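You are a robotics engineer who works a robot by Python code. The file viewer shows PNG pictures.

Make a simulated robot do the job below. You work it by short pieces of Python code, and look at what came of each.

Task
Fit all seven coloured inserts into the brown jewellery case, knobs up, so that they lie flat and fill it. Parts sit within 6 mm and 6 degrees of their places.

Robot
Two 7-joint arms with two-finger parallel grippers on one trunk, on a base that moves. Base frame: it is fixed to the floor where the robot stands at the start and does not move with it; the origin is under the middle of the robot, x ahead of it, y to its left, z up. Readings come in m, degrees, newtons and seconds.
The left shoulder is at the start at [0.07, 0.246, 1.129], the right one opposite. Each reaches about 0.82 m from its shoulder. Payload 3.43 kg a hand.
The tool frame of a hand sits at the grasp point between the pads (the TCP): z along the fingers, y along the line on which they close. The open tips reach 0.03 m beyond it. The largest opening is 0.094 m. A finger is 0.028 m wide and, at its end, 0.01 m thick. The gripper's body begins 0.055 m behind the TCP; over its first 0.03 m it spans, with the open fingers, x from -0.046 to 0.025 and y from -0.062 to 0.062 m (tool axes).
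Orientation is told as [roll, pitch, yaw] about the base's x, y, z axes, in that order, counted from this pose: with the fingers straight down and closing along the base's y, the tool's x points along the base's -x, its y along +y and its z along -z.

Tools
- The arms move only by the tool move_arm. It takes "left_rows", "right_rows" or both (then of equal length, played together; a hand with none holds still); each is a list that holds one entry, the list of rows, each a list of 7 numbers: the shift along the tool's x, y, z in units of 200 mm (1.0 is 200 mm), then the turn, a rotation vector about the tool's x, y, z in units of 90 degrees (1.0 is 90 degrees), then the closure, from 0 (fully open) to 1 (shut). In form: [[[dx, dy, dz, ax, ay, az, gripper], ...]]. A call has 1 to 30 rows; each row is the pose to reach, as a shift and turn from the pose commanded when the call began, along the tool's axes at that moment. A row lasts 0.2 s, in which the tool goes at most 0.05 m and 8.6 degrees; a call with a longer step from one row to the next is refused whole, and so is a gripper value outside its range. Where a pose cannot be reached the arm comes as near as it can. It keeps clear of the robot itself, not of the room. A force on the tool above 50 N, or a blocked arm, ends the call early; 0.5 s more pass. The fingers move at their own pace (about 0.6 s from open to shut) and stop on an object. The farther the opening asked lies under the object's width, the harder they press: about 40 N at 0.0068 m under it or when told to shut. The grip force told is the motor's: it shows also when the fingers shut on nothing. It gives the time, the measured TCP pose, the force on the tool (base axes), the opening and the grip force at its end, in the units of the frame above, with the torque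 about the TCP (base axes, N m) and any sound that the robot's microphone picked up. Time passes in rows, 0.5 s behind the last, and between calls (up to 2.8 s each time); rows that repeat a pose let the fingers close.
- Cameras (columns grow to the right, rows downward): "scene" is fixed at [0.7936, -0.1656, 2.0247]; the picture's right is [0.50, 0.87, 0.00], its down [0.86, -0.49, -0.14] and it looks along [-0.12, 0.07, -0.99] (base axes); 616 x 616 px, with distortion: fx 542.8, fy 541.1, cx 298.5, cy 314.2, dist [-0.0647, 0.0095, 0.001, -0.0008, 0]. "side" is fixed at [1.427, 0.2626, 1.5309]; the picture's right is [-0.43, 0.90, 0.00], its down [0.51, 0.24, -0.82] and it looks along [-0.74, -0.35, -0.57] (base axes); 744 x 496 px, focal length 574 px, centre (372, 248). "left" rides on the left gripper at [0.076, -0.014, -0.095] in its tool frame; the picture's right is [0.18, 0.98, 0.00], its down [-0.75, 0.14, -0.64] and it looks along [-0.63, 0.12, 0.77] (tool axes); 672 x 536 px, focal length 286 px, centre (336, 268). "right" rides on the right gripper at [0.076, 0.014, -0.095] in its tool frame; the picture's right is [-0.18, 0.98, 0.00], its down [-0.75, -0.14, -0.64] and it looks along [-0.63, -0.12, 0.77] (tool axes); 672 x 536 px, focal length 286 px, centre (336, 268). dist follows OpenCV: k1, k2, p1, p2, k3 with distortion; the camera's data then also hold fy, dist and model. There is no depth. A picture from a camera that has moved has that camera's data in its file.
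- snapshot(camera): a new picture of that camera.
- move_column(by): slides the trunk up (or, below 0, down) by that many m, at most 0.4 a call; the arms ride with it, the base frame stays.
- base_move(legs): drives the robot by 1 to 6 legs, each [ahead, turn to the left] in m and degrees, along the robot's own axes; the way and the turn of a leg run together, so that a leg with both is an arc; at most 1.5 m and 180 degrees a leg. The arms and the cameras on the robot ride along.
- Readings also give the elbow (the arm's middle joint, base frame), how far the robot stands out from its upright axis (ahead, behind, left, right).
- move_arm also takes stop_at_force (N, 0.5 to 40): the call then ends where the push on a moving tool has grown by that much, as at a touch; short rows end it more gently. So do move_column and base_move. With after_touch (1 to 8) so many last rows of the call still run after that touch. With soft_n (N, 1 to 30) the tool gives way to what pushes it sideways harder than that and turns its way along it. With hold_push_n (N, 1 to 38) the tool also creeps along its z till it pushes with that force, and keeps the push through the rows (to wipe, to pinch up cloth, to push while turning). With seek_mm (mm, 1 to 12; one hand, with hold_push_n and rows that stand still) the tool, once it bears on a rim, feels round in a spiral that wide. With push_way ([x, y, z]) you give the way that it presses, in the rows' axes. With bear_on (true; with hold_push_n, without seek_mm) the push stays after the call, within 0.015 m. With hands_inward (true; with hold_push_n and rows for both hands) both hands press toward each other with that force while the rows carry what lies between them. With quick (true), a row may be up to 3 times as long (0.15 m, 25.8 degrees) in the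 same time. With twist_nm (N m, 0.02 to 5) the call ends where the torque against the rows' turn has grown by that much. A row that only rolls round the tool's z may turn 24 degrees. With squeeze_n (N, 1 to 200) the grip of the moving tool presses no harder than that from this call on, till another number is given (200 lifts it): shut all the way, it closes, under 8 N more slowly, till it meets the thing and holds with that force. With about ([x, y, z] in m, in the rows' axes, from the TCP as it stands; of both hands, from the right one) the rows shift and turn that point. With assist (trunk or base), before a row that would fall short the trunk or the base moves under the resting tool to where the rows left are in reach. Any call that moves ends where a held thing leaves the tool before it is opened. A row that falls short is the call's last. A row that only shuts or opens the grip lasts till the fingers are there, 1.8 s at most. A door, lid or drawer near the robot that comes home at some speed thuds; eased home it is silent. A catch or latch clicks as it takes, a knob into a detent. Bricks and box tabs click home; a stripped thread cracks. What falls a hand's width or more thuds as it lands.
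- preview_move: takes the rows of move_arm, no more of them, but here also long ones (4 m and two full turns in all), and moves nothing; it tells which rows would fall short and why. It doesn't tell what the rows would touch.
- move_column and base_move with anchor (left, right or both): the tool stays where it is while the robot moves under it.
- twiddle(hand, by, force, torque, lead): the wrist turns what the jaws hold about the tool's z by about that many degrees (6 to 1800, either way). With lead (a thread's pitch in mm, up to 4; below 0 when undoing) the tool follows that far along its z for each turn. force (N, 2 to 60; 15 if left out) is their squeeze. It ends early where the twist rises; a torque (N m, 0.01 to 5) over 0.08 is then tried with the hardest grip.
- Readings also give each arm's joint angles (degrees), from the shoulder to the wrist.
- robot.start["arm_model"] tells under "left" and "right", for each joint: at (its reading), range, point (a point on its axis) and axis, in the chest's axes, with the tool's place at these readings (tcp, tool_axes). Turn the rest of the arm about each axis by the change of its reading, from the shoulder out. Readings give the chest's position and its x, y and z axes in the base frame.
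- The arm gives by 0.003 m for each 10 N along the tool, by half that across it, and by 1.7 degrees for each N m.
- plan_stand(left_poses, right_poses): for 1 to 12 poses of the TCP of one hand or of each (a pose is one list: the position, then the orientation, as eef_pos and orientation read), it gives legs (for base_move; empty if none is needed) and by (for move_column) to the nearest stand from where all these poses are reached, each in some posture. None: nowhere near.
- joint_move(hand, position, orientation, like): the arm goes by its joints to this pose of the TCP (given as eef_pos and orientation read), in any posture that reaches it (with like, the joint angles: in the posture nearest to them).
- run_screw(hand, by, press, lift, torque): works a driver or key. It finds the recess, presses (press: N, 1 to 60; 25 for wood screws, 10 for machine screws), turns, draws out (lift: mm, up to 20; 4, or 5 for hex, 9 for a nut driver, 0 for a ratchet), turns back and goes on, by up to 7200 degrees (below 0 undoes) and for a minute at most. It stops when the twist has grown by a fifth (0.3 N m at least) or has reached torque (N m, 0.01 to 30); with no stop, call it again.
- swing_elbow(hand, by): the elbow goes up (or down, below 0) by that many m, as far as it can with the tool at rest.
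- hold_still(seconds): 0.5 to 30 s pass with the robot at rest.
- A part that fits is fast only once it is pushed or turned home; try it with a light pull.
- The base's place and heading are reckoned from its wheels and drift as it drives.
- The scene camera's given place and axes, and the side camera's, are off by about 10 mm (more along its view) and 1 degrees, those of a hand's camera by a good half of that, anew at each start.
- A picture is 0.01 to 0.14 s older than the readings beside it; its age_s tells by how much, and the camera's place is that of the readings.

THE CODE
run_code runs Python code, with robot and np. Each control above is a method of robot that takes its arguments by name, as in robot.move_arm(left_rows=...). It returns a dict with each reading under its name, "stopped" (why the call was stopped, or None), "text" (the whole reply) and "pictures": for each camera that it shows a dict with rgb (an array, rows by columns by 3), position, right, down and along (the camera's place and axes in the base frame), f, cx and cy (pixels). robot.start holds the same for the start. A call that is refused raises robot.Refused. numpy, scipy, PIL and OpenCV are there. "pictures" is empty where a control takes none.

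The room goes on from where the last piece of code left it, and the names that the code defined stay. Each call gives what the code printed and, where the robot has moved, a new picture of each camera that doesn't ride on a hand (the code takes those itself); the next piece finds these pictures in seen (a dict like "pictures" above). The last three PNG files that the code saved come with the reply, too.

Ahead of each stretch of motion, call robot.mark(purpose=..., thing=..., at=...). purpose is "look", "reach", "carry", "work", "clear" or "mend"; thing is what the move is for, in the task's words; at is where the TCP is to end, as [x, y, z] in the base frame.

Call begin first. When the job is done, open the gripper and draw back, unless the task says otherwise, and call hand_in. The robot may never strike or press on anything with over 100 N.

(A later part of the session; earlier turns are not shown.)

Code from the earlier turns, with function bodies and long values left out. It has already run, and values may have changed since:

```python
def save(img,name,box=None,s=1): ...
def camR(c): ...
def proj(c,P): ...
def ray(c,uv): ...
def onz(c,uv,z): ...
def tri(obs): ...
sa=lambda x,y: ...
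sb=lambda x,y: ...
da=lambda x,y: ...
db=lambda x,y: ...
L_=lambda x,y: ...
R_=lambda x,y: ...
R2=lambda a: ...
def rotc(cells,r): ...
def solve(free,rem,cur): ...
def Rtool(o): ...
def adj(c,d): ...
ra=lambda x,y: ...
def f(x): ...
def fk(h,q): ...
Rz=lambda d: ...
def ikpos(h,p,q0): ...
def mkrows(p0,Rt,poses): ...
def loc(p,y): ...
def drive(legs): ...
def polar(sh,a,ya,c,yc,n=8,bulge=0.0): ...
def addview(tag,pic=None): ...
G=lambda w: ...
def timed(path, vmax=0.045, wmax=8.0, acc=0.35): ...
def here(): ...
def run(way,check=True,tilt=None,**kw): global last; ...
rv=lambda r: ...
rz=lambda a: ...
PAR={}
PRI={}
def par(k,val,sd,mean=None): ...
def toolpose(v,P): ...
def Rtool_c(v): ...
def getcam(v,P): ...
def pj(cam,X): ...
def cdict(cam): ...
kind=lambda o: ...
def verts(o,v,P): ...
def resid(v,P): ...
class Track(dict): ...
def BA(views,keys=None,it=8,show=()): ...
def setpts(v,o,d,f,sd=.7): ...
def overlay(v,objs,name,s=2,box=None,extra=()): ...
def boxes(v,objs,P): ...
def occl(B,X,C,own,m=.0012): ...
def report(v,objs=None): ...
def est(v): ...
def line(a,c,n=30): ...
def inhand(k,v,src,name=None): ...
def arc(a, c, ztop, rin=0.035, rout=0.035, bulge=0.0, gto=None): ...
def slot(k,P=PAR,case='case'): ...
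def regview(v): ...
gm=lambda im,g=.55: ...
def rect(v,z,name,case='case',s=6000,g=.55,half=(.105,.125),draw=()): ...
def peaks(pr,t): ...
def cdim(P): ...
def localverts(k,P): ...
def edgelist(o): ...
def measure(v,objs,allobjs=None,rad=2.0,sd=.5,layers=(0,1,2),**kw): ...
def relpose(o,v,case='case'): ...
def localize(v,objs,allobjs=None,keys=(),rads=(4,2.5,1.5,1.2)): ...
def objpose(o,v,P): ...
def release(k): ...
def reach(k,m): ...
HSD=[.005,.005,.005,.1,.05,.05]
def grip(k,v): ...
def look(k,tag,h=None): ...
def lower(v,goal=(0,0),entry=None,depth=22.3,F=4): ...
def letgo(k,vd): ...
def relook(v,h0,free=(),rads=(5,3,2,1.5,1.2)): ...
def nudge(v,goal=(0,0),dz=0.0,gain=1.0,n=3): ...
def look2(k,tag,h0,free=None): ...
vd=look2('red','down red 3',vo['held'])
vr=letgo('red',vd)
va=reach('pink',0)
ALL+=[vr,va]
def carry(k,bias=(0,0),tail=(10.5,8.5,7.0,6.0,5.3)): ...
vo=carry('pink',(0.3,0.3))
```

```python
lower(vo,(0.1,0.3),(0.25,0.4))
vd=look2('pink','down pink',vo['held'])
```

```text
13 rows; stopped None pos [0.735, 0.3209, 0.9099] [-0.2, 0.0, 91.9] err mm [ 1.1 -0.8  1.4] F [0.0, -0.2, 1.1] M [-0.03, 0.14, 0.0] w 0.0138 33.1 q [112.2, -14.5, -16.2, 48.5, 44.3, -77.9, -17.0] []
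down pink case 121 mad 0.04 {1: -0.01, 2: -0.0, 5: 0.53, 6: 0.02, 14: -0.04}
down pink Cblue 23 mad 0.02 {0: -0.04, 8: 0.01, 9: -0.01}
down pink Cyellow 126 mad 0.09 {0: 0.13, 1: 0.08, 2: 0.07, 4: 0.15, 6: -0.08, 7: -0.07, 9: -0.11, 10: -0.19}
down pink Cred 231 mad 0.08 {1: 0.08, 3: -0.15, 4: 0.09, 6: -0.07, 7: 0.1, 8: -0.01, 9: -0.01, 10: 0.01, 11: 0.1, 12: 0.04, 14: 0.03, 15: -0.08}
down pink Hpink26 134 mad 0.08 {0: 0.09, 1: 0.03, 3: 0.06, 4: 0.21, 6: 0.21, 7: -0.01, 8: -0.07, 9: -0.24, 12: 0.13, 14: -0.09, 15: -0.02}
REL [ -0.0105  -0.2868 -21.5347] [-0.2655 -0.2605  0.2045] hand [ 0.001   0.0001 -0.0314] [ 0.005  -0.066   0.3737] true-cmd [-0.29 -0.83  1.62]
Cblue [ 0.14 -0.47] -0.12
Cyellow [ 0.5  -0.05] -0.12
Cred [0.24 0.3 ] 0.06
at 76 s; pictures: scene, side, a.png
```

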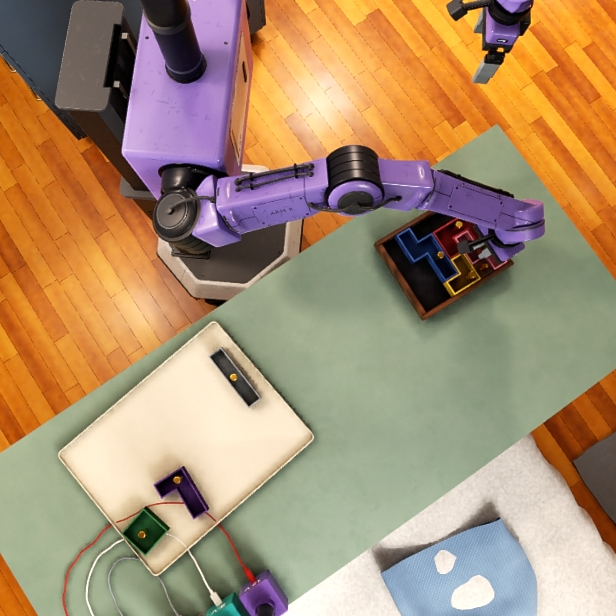

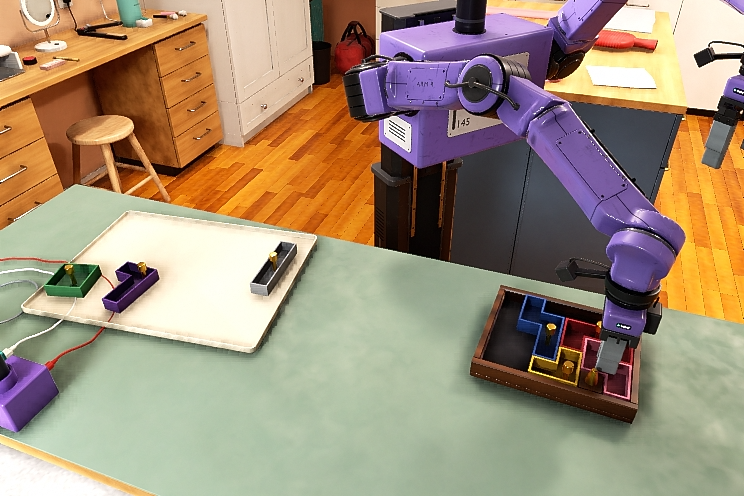

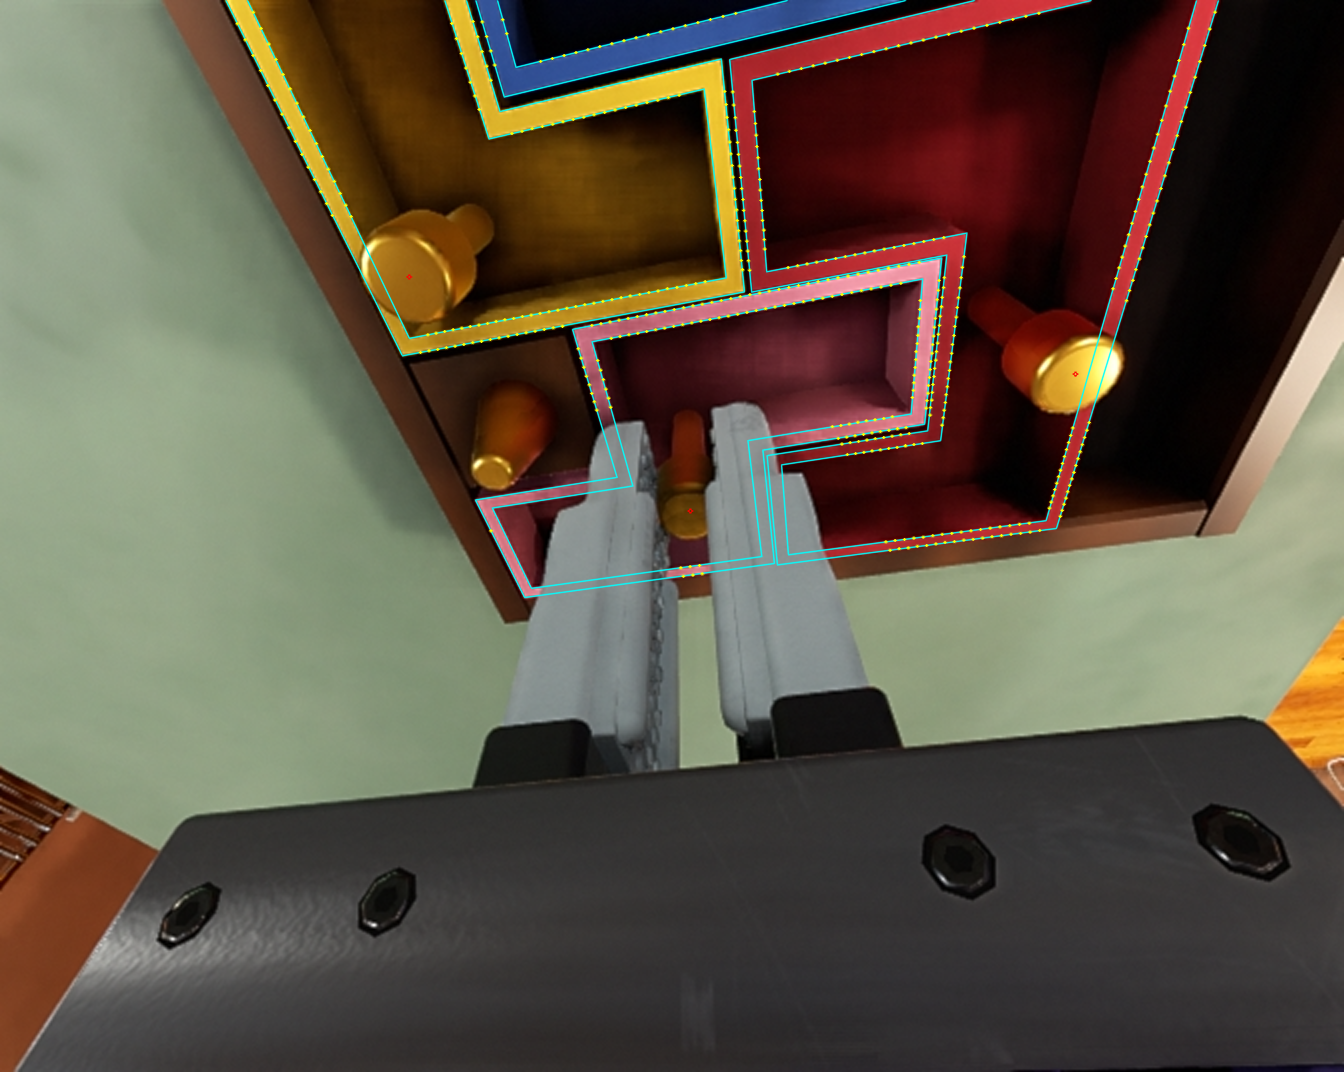

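```python
vr=letgo('pink',vd)
va=reach('grey',-1)
```

```text
2 rows; stopped None pos [0.7334, 0.3214, 0.9088] [-0.1, 0.0, 91.9] err mm [-0.5 -0.3  0.3] F [0.1, -0.7, 0.0] M [0.0, -0.04, -0.01] w 0.0284 0.0 q [112.0, -14.5, -16.2, 48.4, 44.3, -77.9, -17.0] []
rel pink case 114 mad 0.04 {1: 0.0, 2: -0.03, 6: -0.04, 14: -0.05}
rel pink Cblue 23 mad 0.06 {0: -0.06, 8: 0.06, 9: -0.05}
rel pink Cyellow 143 mad 0.09 {0: 0.07, 1: 0.06, 2: 0.02, 4: 0.17, 6: -0.09, 7: -0.08, 9: -0.09, 10: -0.19}
rel pink Cred 222 mad 0.09 {1: 0.08, 2: 1.0, 3: -0.08, 4: 0.06, 6: -0.05, 7: 0.09, 8: 0.01, 9: -0.04, 10: 0.0, 11: 0.08, 12: 0.05, 14: 0.04, 15: -0.1}
rel pink Cpink 137 mad 0.07 {0: 0.05, 1: 0.21, 4: 0.05, 6: 0.12, 7: 0.07, 8: -0.09, 9: -0.05, 12: -0.1, 14: -0.13, 15: 0.01}
Cblue [ 0.14 -0.47] -0.12
Cyellow [ 0.5  -0.05] -0.12
Cred [0.24 0.3 ] 0.06
Cpink [ 0.04 -0.23] 0.2
26 rows; stopped None pos [0.7056, -0.2876, 0.902] [0.1, 0.1, -80.9] err mm [-2.1 -0.9 -0.6] F [0.3, -0.2, -0.2] M [0.01, 0.01, -0.02] w 0.0284 0.0 q [145.6, 9.5, -72.2, 139.6, 69.9, -41.0, 23.1] []
at grey Tgrey 228 mad 0.36 {0: -0.15, 1: -0.52, 2: -0.16, 3: -0.3, 4: 0.71, 5: 0.21, 6: 1.04, 7: 0.42, 11: 0.0}
knob in tool [0.0004 0.0019 0.0324] [-0.      0.      0.0003 -0.0004 -0.0008  0.    ] [ 0.7075 -0.2869  0.1538]
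at 82 s; pictures: scene, side, a.png
```

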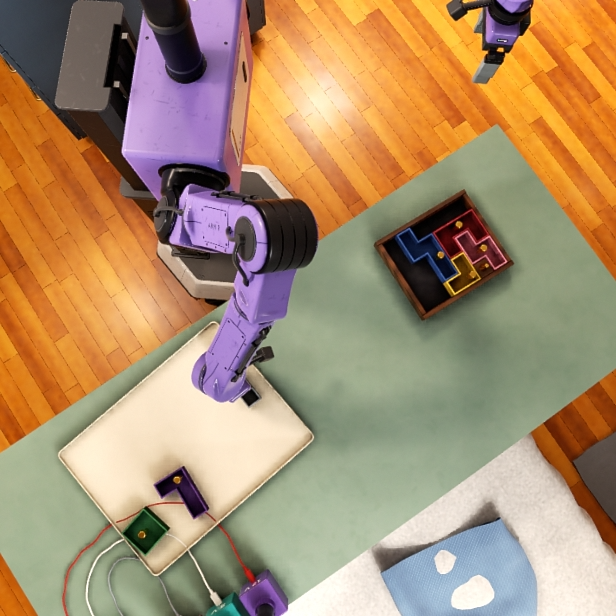

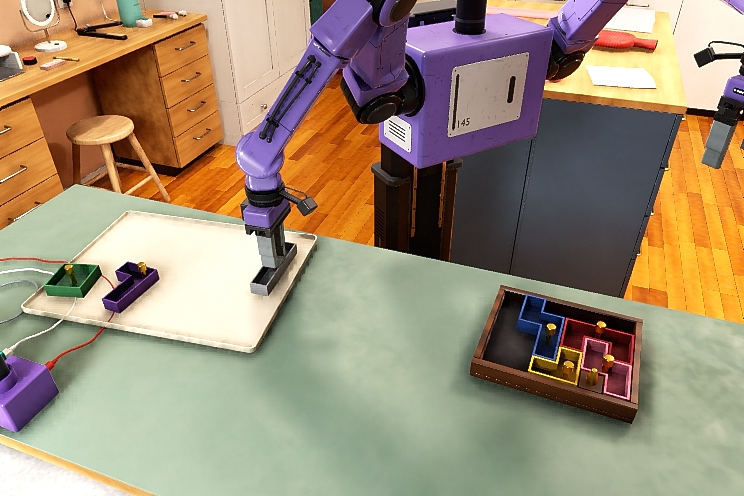

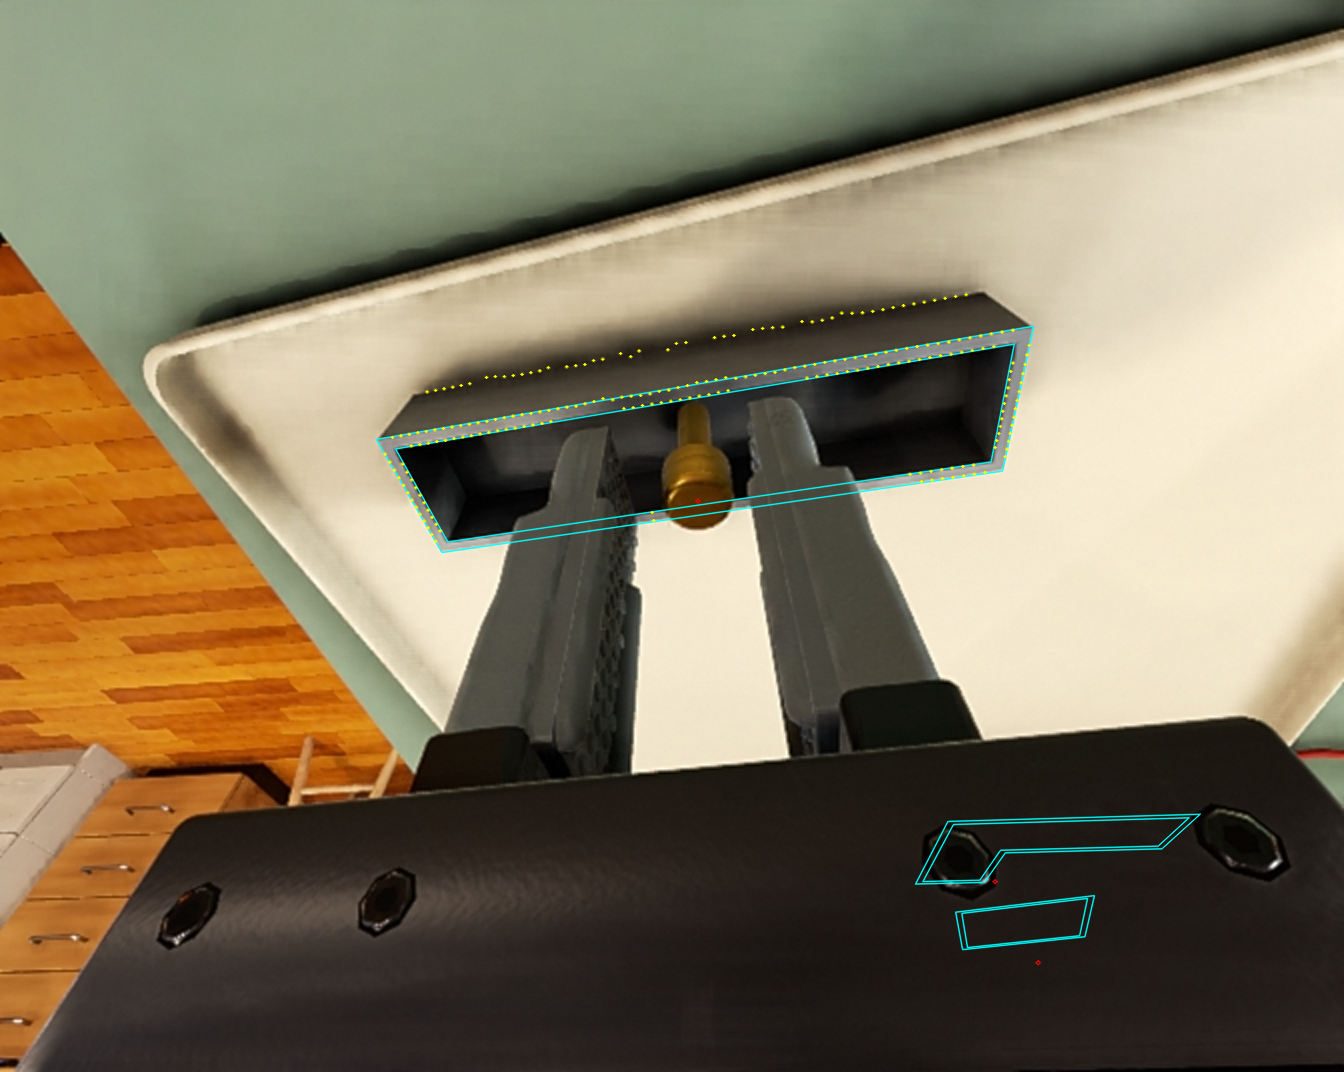

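```python
grip('grey',va)
vo=carry('grey',(-0.25,0.1))
save(gm(vo['rgb'],.7),'b.png',(170,120,540,300),4)
```

```text
shift [ 0.0019  0.0007 -0.0324]
3 rows; stopped None pos [0.7097, -0.2866, 0.9016] [0.0, 0.0, -81.1] err mm [ 0.1 -0.6 -0.6] F [0.8, -0.8, 0.4] M [-0.02, -0.07, -0.04] w 0.0135 32.9 q [145.4, 9.4, -71.9, 139.3, 69.9, -41.2, 23.9] []
grip grey Hgrey0 232 mad 0.33 {0: -0.16, 1: -0.36, 2: -0.1, 3: -0.27, 4: 0.75, 5: 0.26, 6: 0.98, 7: 0.47, 11: -0.11}
in hand [ 0.0001  0.0003 -0.0323] [89.9982 -0.4711 -0.0236]
24 rows; stopped None pos [0.6272, 0.2837, 0.937] [0.0, 0.2, 1.3] err mm [ 0.6  0.7 -0.8] F [0.3, 0.1, -0.7] M [-0.02, 0.01, 0.02] w 0.0135 32.6 q [134.7, -12.1, 8.4, 80.9, 19.7, -61.6, 83.1] []
over grey case 364 mad 0.15 {0: -0.06, 2: -0.07, 3: -0.13, 4: 0.05, 6: 0.17, 11: 0.38, 12: 0.05, 16: -0.01}
over grey Cblue 71 mad 0.22 {4: -0.34, 5: 0.15, 6: 0.4, 12: -0.59, 13: -0.19, 14: 0.22}
over grey Cyellow 5 mad 0.29 {2: -0.18, 8: -0.35}
over grey Cred 32 mad 0.13 {1: -0.42, 5: 0.78, 6: -0.11, 9: 0.12, 13: 0.08, 14: -0.16}
over grey Cpink 9 mad 0.19 {4: 0.26, 5: -0.04, 12: -0.03, 13: -0.26}
over grey Hgrey 251 mad 0.09 {0: -0.14, 1: -0.13, 2: -0.28, 3: -0.03, 4: 0.18, 5: 0.16, 6: 0.49, 7: -0.03, 11: -0.0}
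REL [-0.0541 -0.7976  5.3208] [-0.3665 -0.5715 -0.2753] hand [-0.0003  0.     -0.0319] [90.1475 -0.2275 -0.5579] n [ 0.     -0.0014  0.0005 -0.0023 -0.0038  0.0009]
true-cmd [ 0.61 -0.72 -0.36]
at 88 s; pictures: scene, side, a.png, b.png
```

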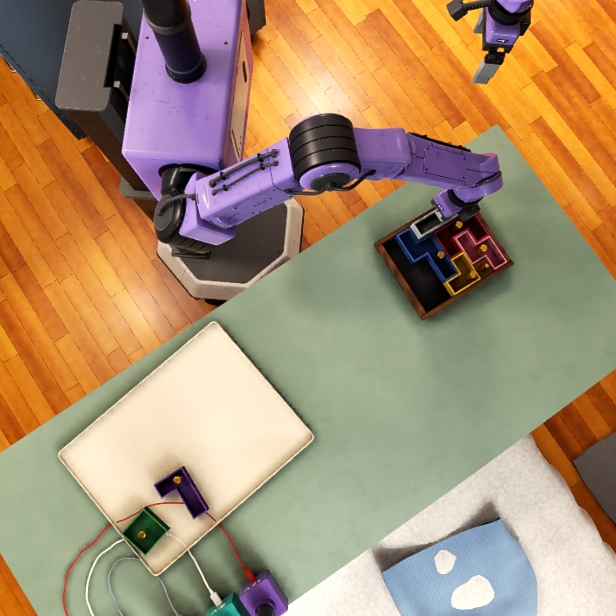

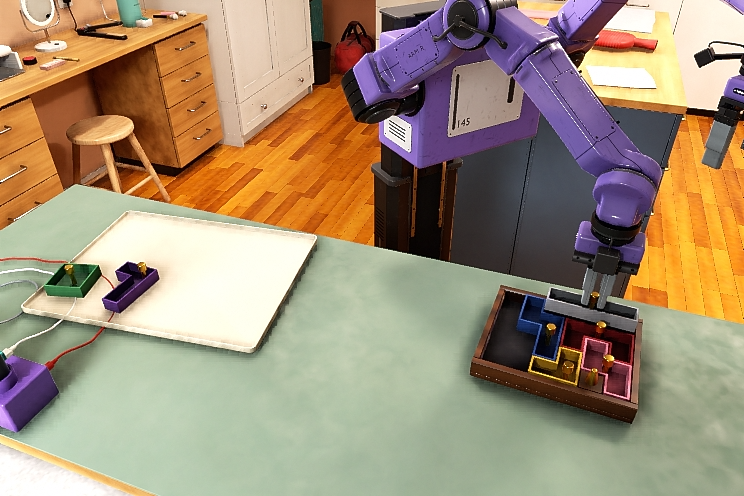

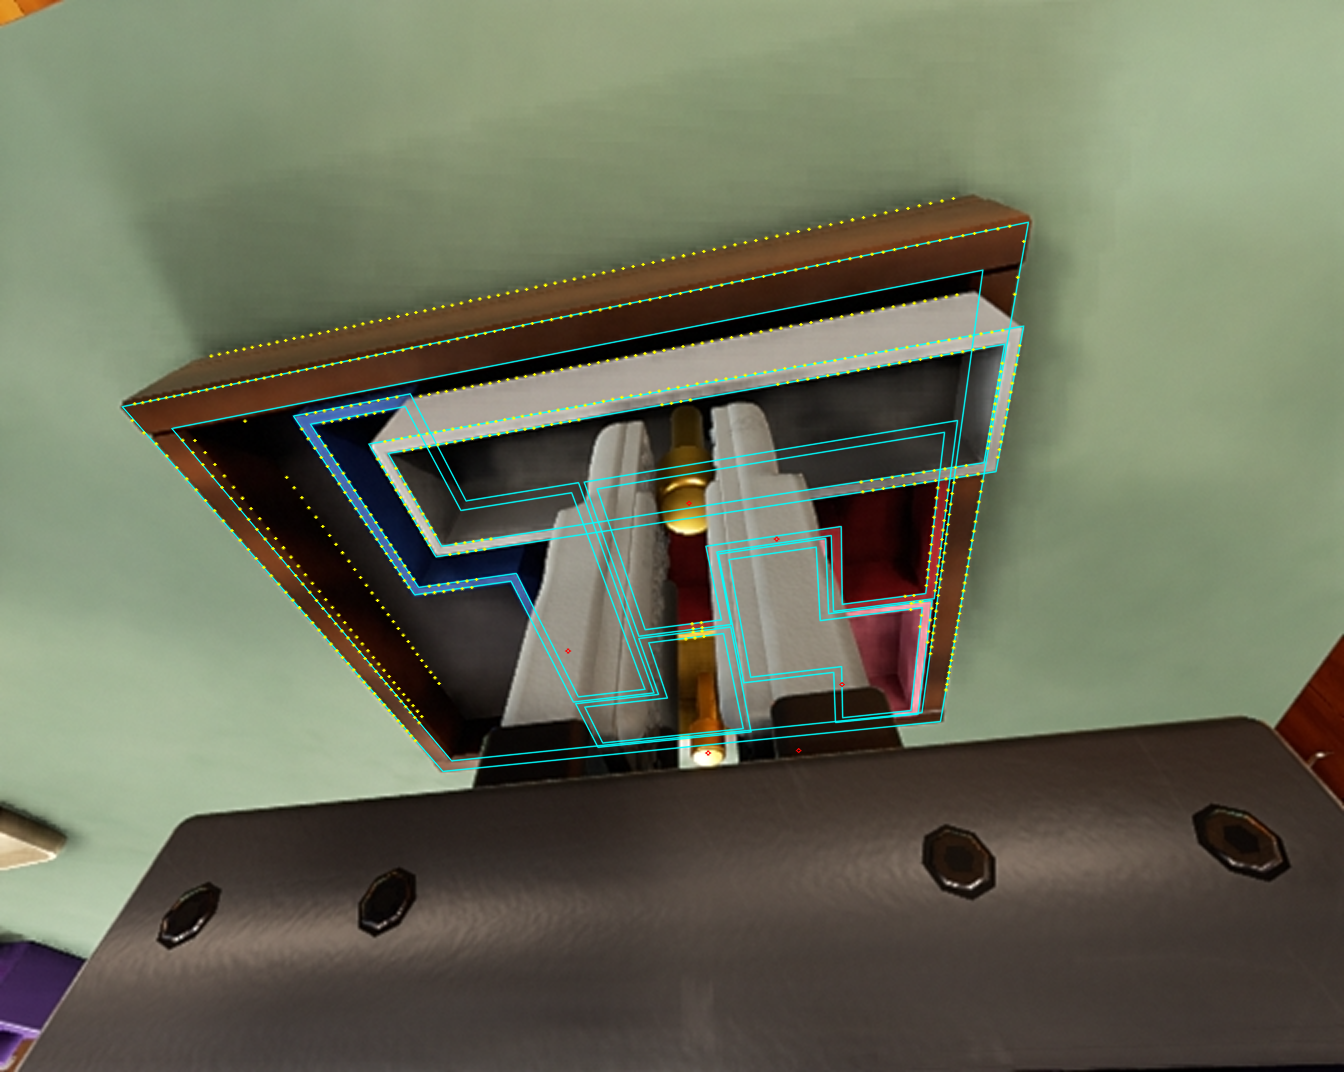

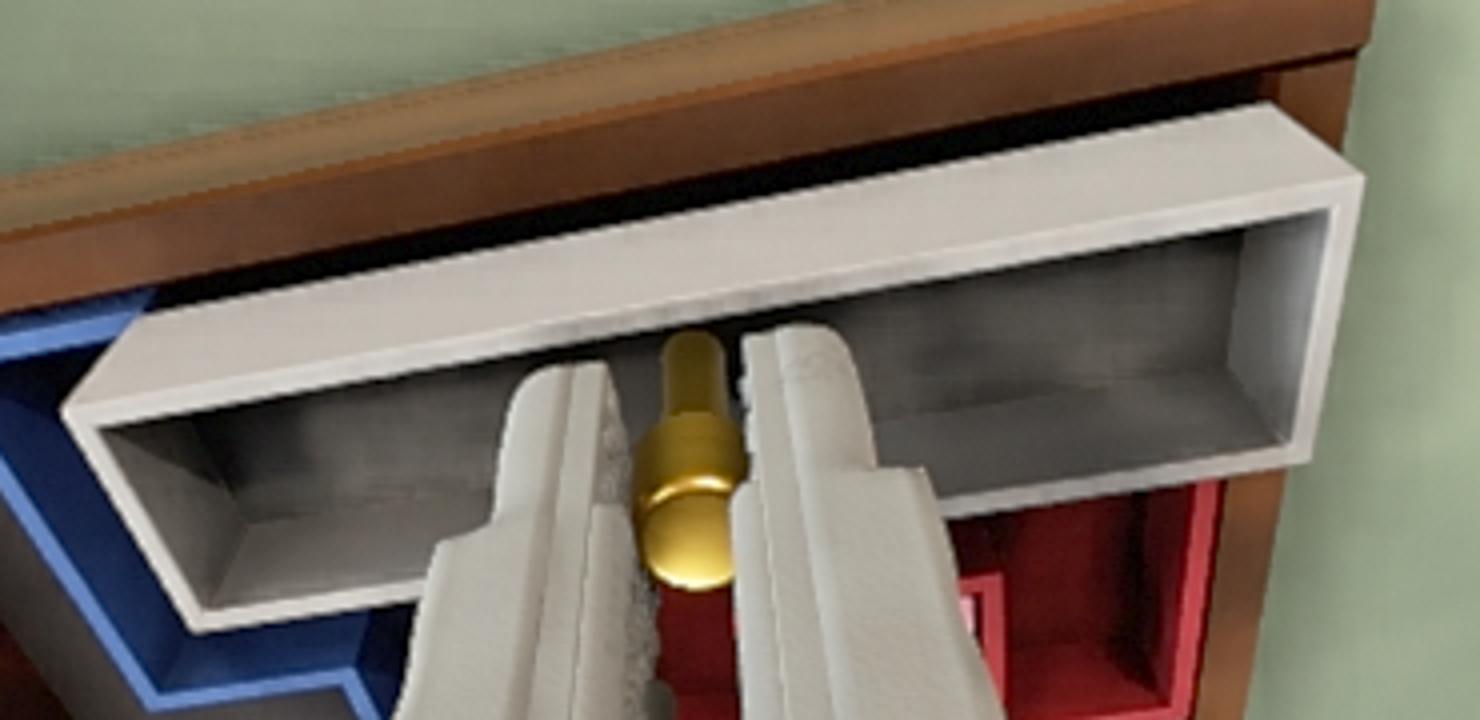

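```python
def drop(v,o,ids):
    E=v['edges'][o];ok=~np.isin(E['i'],ids)
    for k in ('i','j','s','uv','n','l'): E[k]=E[k][ok]
drop(vo,'case',[3,11]);BA([vo],['nover grey','Hgrey']);report(vo);print(relpose('Hgrey',vo),((toolpose(vo,PAR)[0]-vo['cp'])*1e3).round(2))
drop(vo,'Hgrey',[3]);BA([vo],['nover grey','Hgrey']);print(relpose('Hgrey',vo),PAR['Hgrey'])
PRI['Hgrey'][0][4:]=0;PRI['Hgrey'][1][4:]=.002;BA([vo],['nover grey','Hgrey']);print(relpose('Hgrey',vo),PAR['Hgrey']);report(vo,['Hgrey'])
```

```text
over grey case 194 mad 0.06 {0: -0.07, 2: -0.07, 4: 0.01, 6: 0.18, 12: 0.03, 16: -0.04}
over grey Cblue 71 mad 0.12 {4: 0.07, 5: 0.21, 6: 0.09, 12: -0.19, 13: -0.09, 14: -0.07}
over grey Cyellow 5 mad 0.10 {2: 0.12, 8: -0.04}
over grey Cred 32 mad 0.09 {1: -0.72, 5: 0.54, 6: -0.03, 9: -0.17, 13: -0.15, 14: -0.04}
over grey Cpink 9 mad 0.17 {4: 0.22, 5: 0.2, 12: -0.07, 13: -0.0}
over grey Hgrey 251 mad 0.09 {0: -0.14, 1: -0.13, 2: -0.28, 3: -0.03, 4: 0.18, 5: 0.16, 6: 0.48, 7: -0.03, 11: -0.01}
(array([-0.215 , -0.6941,  5.5549]), array([-0.3681, -0.3856, -0.3275])) [ 0.55 -0.62 -0.13]
(array([-0.2012, -0.6893,  5.549 ]), array([-0.3762, -0.3444, -0.3325])) [-0.0003  0.     -0.0319  1.5733 -0.0041 -0.009 ]
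(array([-0.1703, -0.8281,  5.5471]), array([-0.1974, -0.0809, -0.2459])) [-0.0003 -0.0001 -0.032   1.5748 -0.001  -0.0044]
over grey Hgrey 185 mad 0.14 {0: -0.09, 1: -0.1, 2: -0.22, 4: 0.2, 5: 0.15, 6: 0.56, 7: 0.14, 11: -0.11}
at 88 s; pictures: none, as the robot has not moved
```

```python
lower(vo,(-0.1,0.0),(-0.3,0.1))
vd=look2('grey','down grey',vo['held'],free=['Cblue'])
```

```text
12 rows; stopped None pos [0.6285, 0.2837, 0.9093] [-0.1, 0.1, 1.8] err mm [ 1.8 -0.1 -0.7] F [0.2, 0.5, -1.0] M [0.01, 0.01, 0.03] w 0.0135 33.0 q [131.3, -12.6, 7.8, 80.3, 18.8, -58.4, 81.6] []
down grey case 343 mad 0.17 {0: -0.05, 2: -0.03, 3: 0.15, 4: -0.01, 6: 0.08, 11: -0.18, 12: -0.01, 16: -0.07}
down grey Cblue 113 mad 0.11 {3: 0.07, 4: 0.09, 5: 0.21, 6: 0.15, 10: 0.2, 11: 0.08, 12: -0.12, 13: -0.08, 14: 0.05}
down grey Cred 68 mad 0.15 {1: -0.25, 5: 0.08, 6: 0.01, 7: 0.08, 9: 0.3, 10: 0.87, 13: -0.63, 14: -0.07, 15: 0.04}
down grey Hgrey31 183 mad 0.13 {0: -0.15, 1: -0.36, 2: -0.15, 3: -0.09, 4: 0.26, 5: 0.05, 6: 0.25, 7: 0.09}
down grey Cyellow 6 mad 0.49 {2: -0.43, 8: -0.51}
down grey Cpink 5 mad 0.70 {4: 0.7, 5: 0.74, 12: 0.48}
REL [  0.9354   0.1893 -21.9377] [-0.4873 -0.1964  0.6186] hand [-0.0003 -0.     -0.0319] [90.2354 -0.0327 -0.236 ] true-cmd [ 1.55 -0.3   0.16]
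Cblue [1.4  0.02] 0.19
Cyellow [ 0.5  -0.05] -0.12
Cred [0.24 0.3 ] 0.06
Cpink [ 0.04 -0.23] 0.2
at 91 s; pictures: scene, side, a.png
```

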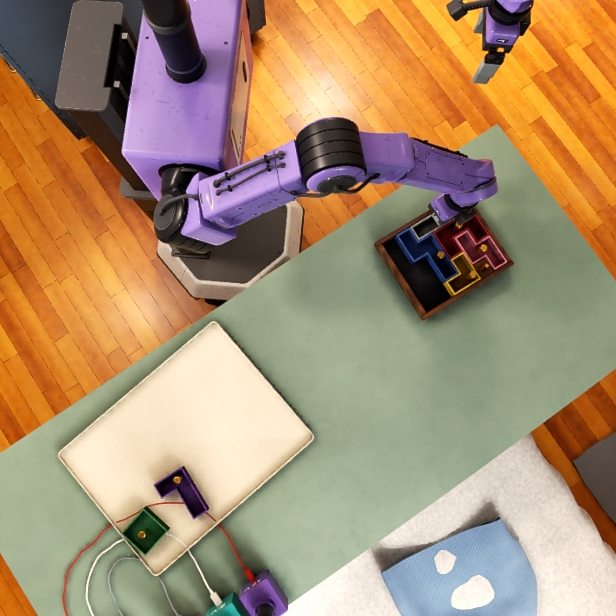

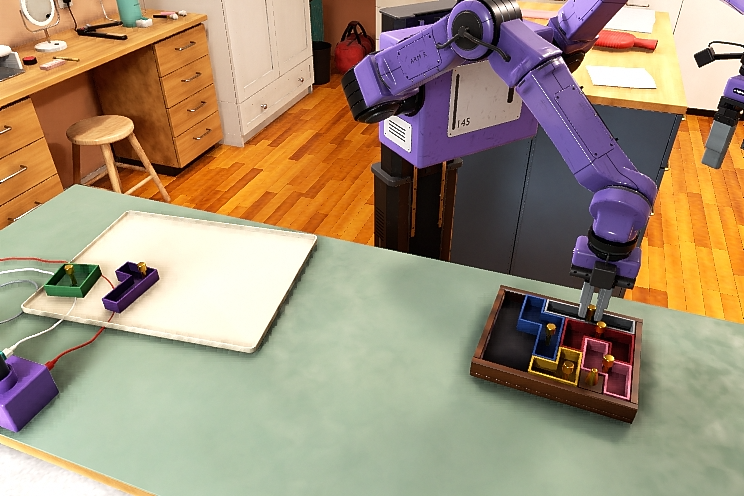

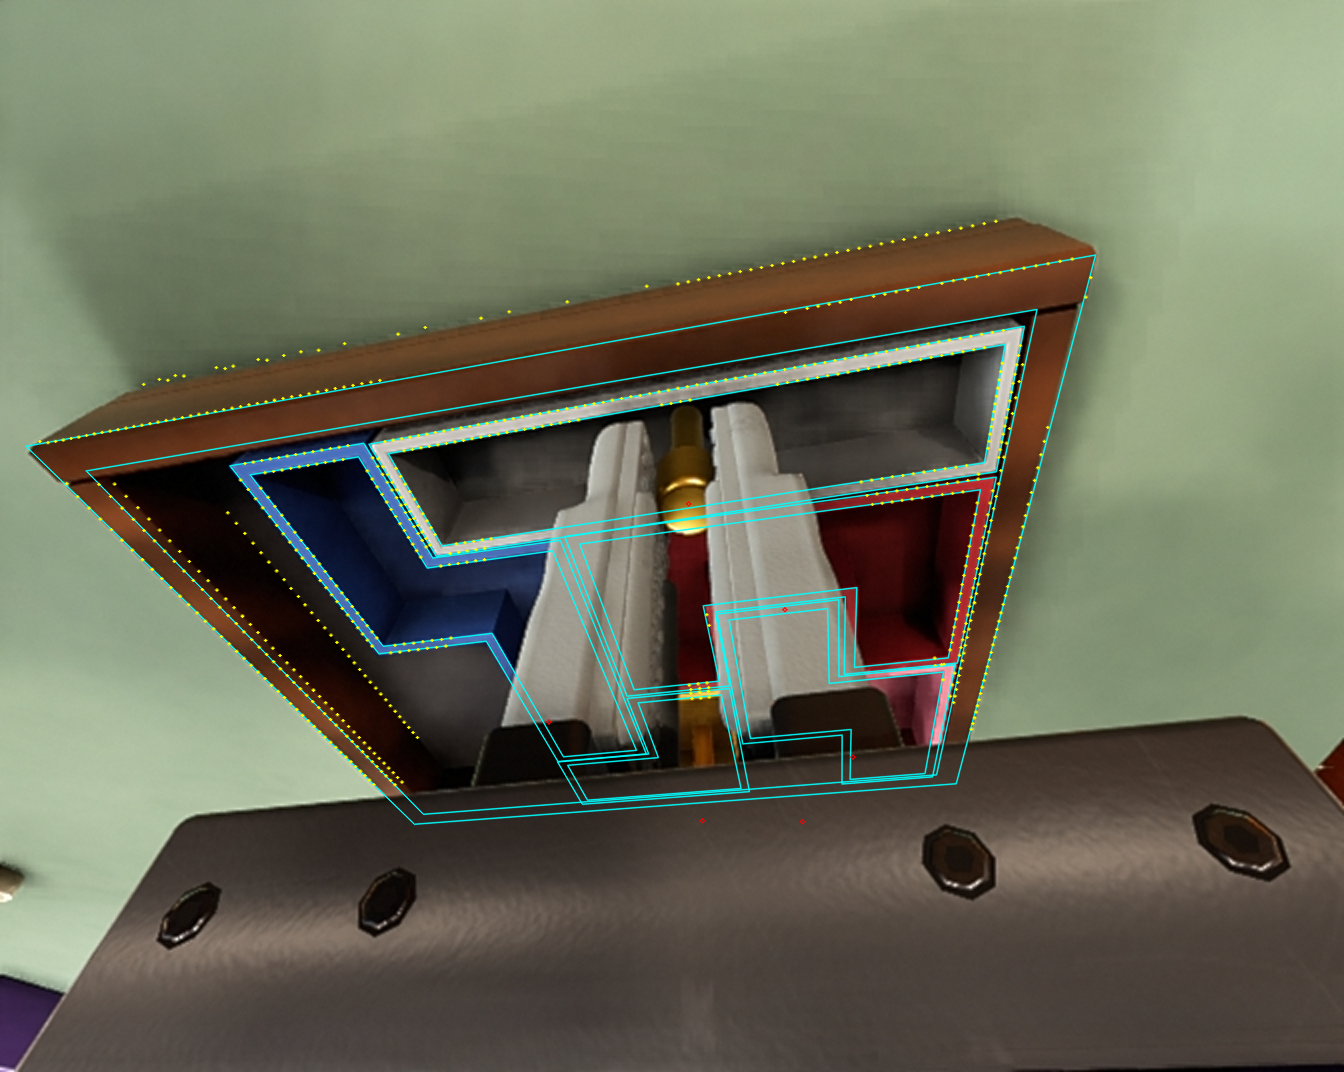

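```python
def mkrows(p0,Rt,poses):
    rows=[];prev=0
    for p,R,g in poses:
        M=Rt.T@R;a=np.arctan2(M[1,0],M[0,0]);a=prev+(a-prev+np.pi)%(2*np.pi)-np.pi;prev=a
        assert M[2,2]>.999999
        rows.append([float(v) for v in np.r_[Rt.T@(np.array(p)-p0)/0.2,0,0,a/(np.pi/2),g]])
    return rows
drop(vd,'case',[3,11]);BA([vd],['ndown grey','Cblue']);print(relpose(vd['held'],vd),PAR['Cblue'])
vr=letgo('grey',vd)
va=reach('purple',-1)
```

```text
(array([  0.0877,   0.086 , -21.378 ]), array([-0.2102, -0.0598,  0.2982])) [ 0.0002 -0.0004 -0.0002]
2 rows; stopped None pos [0.6276, 0.2825, 0.9097] [-0.1, 0.1, 1.8] err mm [ 0.9 -1.3 -0.3] F [-0.1, 0.4, 0.0] M [-0.02, 0.01, -0.01] w 0.0284 0.1 q [131.4, -12.6, 7.9, 80.5, 18.7, -58.2, 81.5] []
rel grey case 362 mad 0.14 {0: -0.06, 2: -0.05, 3: -0.11, 4: 0.05, 6: 0.19, 11: 0.28, 12: 0.07, 16: -0.04}
rel grey Cblue 98 mad 0.15 {1: -0.43, 3: 0.24, 4: -0.07, 5: 0.18, 6: 0.13, 11: -0.12, 12: -0.28, 13: -0.11, 14: 0.08}
rel grey Cyellow 28 mad 0.30 {2: -0.32, 3: 0.28, 7: -0.26, 8: -0.46, 9: -0.12}
rel grey Cred 67 mad 0.18 {1: -0.36, 2: 0.6, 3: -0.65, 6: 0.07, 7: -0.21, 9: 0.17, 10: -0.12, 11: 0.16, 14: 0.04, 15: -0.36}
rel grey Cpink 20 mad 0.19 {0: -0.11, 1: 0.28, 7: -0.12, 15: -0.37}
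rel grey Cgrey 179 mad 0.12 {0: -0.46, 1: -0.12, 2: -0.49, 3: -0.09, 4: -0.13, 5: 0.16, 6: 0.01, 7: 0.11}
Cblue [ 0.25 -0.43] -0.01
Cyellow [ 0.5  -0.05] -0.12
Cred [0.24 0.3 ] 0.06
Cpink [ 0.04 -0.23] 0.2
Cgrey [0.09 0.02] 0.32
25 rows; stopped None pos [0.8345, -0.4923, 0.9023] [0.0, 0.0, -87.9] err mm [-1.5  0.5 -0.3] F [-0.2, 0.3, -0.2] M [0.02, 0.03, 0.02] w 0.0284 0.1 q [151.5, 46.5, -90.0, 89.7, 53.9, -59.1, 42.3] []
at purple Tpurple 229 mad 0.33 {0: -0.09, 1: -0.48, 3: -0.45, 4: 0.08, 5: -0.09, 6: 0.61, 7: 0.11, 9: 0.3, 10: 1.52, 11: 0.38, 17: -0.29}
knob in tool [-0.0003  0.0023  0.0328] [-0.      0.      0.0004  0.0049  0.0014 -0.    ] [ 0.8368 -0.4924  0.0395]
at 97 s; pictures: scene, side, a.png
```

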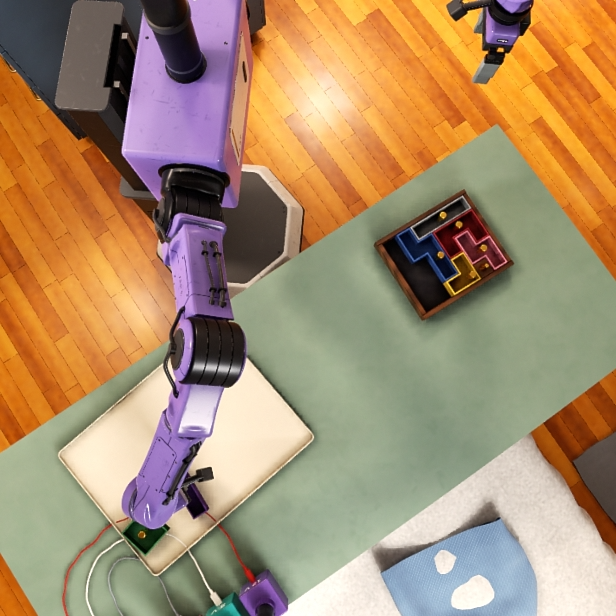

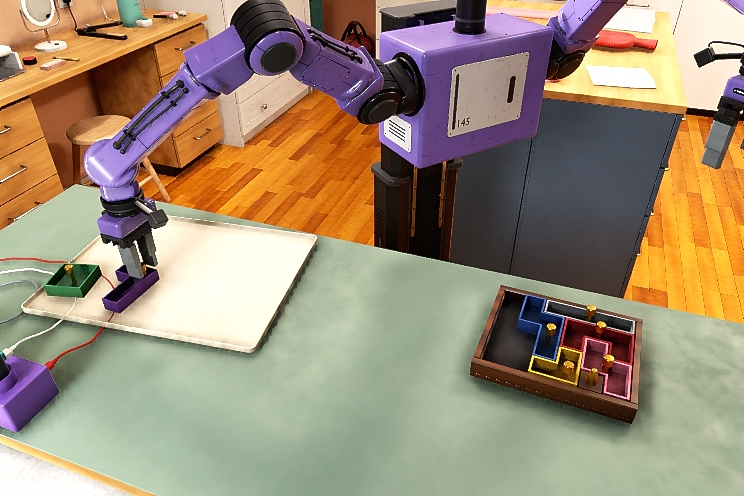

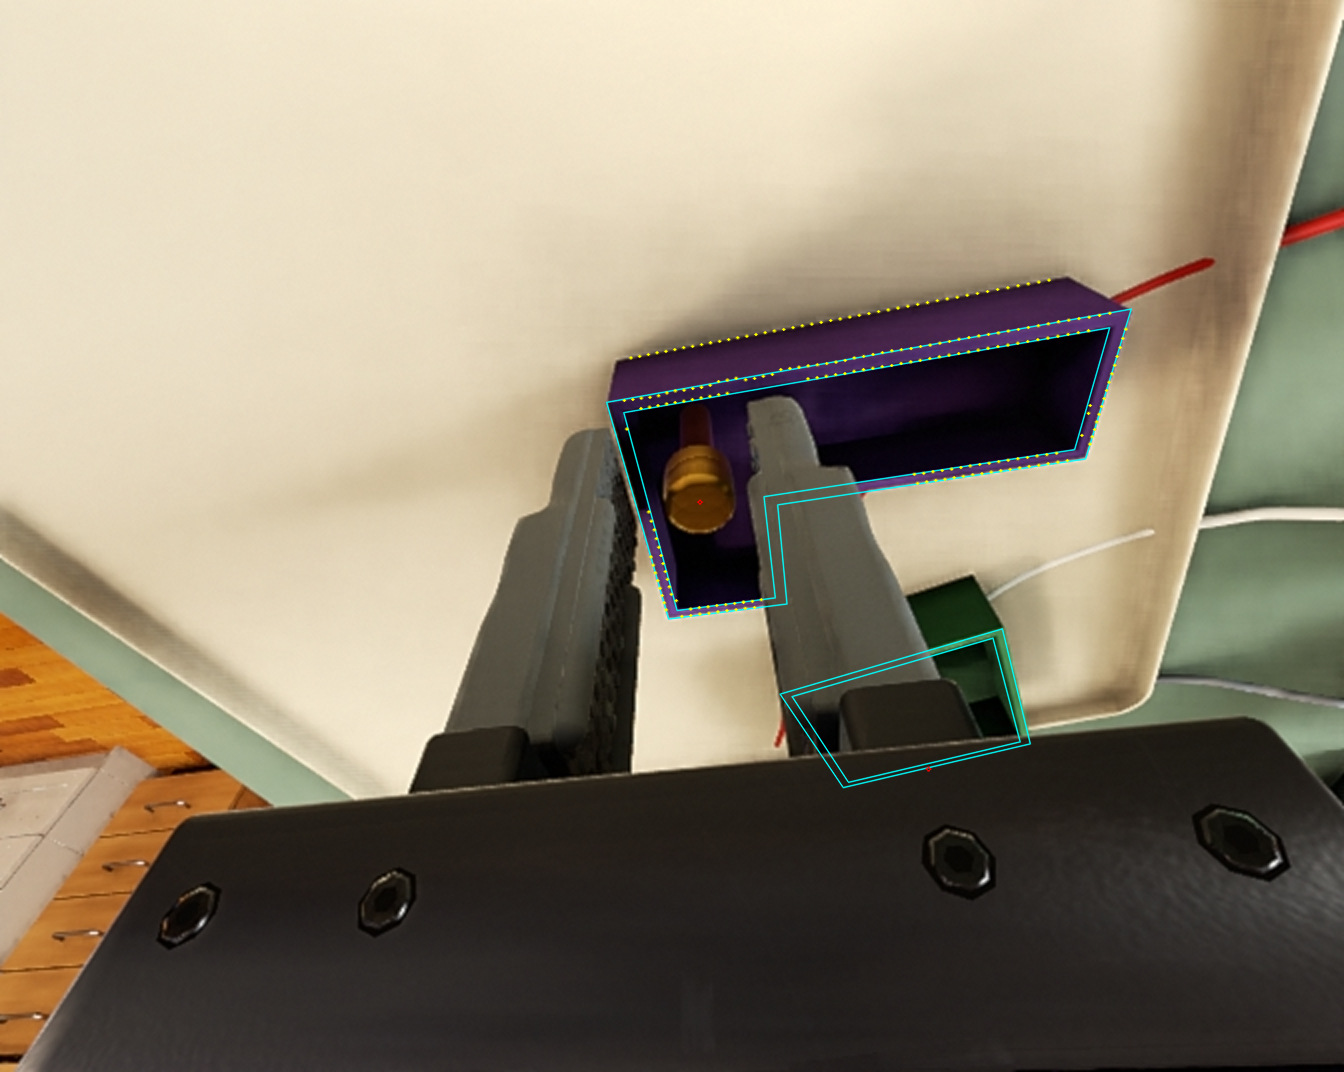

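```python
grip('purple',va)
vo=carry('purple',(0.3,-0.5))
save(gm(vo['rgb'],.7),'b.png',(270,100,620,330),4)
```

```text
shift [ 0.0023 -0.0001 -0.0328]
3 rows; stopped None pos [0.8367, -0.4938, 0.9019] [-0.1, 0.0, -87.9] err mm [-1.6 -0.9  0.1] F [0.3, -0.8, 1.4] M [0.03, -0.05, 0.0] w 0.0138 33.3 q [151.3, 46.8, -89.8, 89.0, 53.8, -59.4, 42.8] []
grip purple Hpurple0 195 mad 0.17 {1: -0.37, 3: -0.24, 4: -0.03, 5: -0.14, 7: 0.21, 9: 0.5, 10: 1.32, 11: 0.16, 17: -0.01}
in hand [ 0.0001  0.0008 -0.0333] [90.0679 -0.0384 -0.688 ]
30 rows; stopped None pos [0.7042, 0.1599, 0.9381] [-0.1, 0.2, 91.5] err mm [ 0.4  0.7 -0.7] F [-0.5, -0.1, -0.8] M [0.0, 0.01, 0.01] w 0.0138 32.9 q [145.2, -6.1, -4.8, 102.1, 24.4, -51.2, -31.2] []
over purple case 257 mad 0.19 {0: -0.19, 1: -0.09, 3: -0.05, 5: 0.21, 7: 0.03, 8: 0.21, 13: -0.15, 17: 0.37}
over purple Cblue 35 mad 0.05 {1: 0.31, 2: -0.09, 3: -0.03, 4: 0.05, 9: 0.12, 11: 0.02, 12: -0.18}
over purple Cyellow 9 mad 0.14 {0: 0.2, 1: 0.14, 2: 0.02, 5: -0.26, 8: -0.43, 17: -0.19}
over purple Cred 12 mad 0.40 {0: -0.55, 1: -0.4, 2: 0.69, 5: 1.02, 9: -0.1}
over purple Cpink 7 mad 0.22 {0: -0.49, 5: -0.1, 13: -0.3}
over purple Cgrey 51 mad 0.14 {0: -0.25, 1: -0.37, 3: -0.11, 4: -0.07, 5: 0.3, 7: 0.14}
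over purple Hpurple 200 mad 0.11 {1: -0.22, 3: -0.03, 4: -0.4, 5: -0.1, 7: -0.01, 9: 0.18, 10: 1.0, 11: 0.09, 17: -0.01}
REL [ 0.4371 -0.5392  6.3475] [ 0.5219 -0.1897 -0.214 ] hand [-0.0004  0.0004 -0.0325] [90.0737 -0.0118 -0.5   ] n [-0.0007 -0.0005  0.0009  0.0039 -0.0012 -0.0003]
true-cmd [-0.34  0.25  0.22]
at 104 s; pictures: scene, side, a.png, b.png
```

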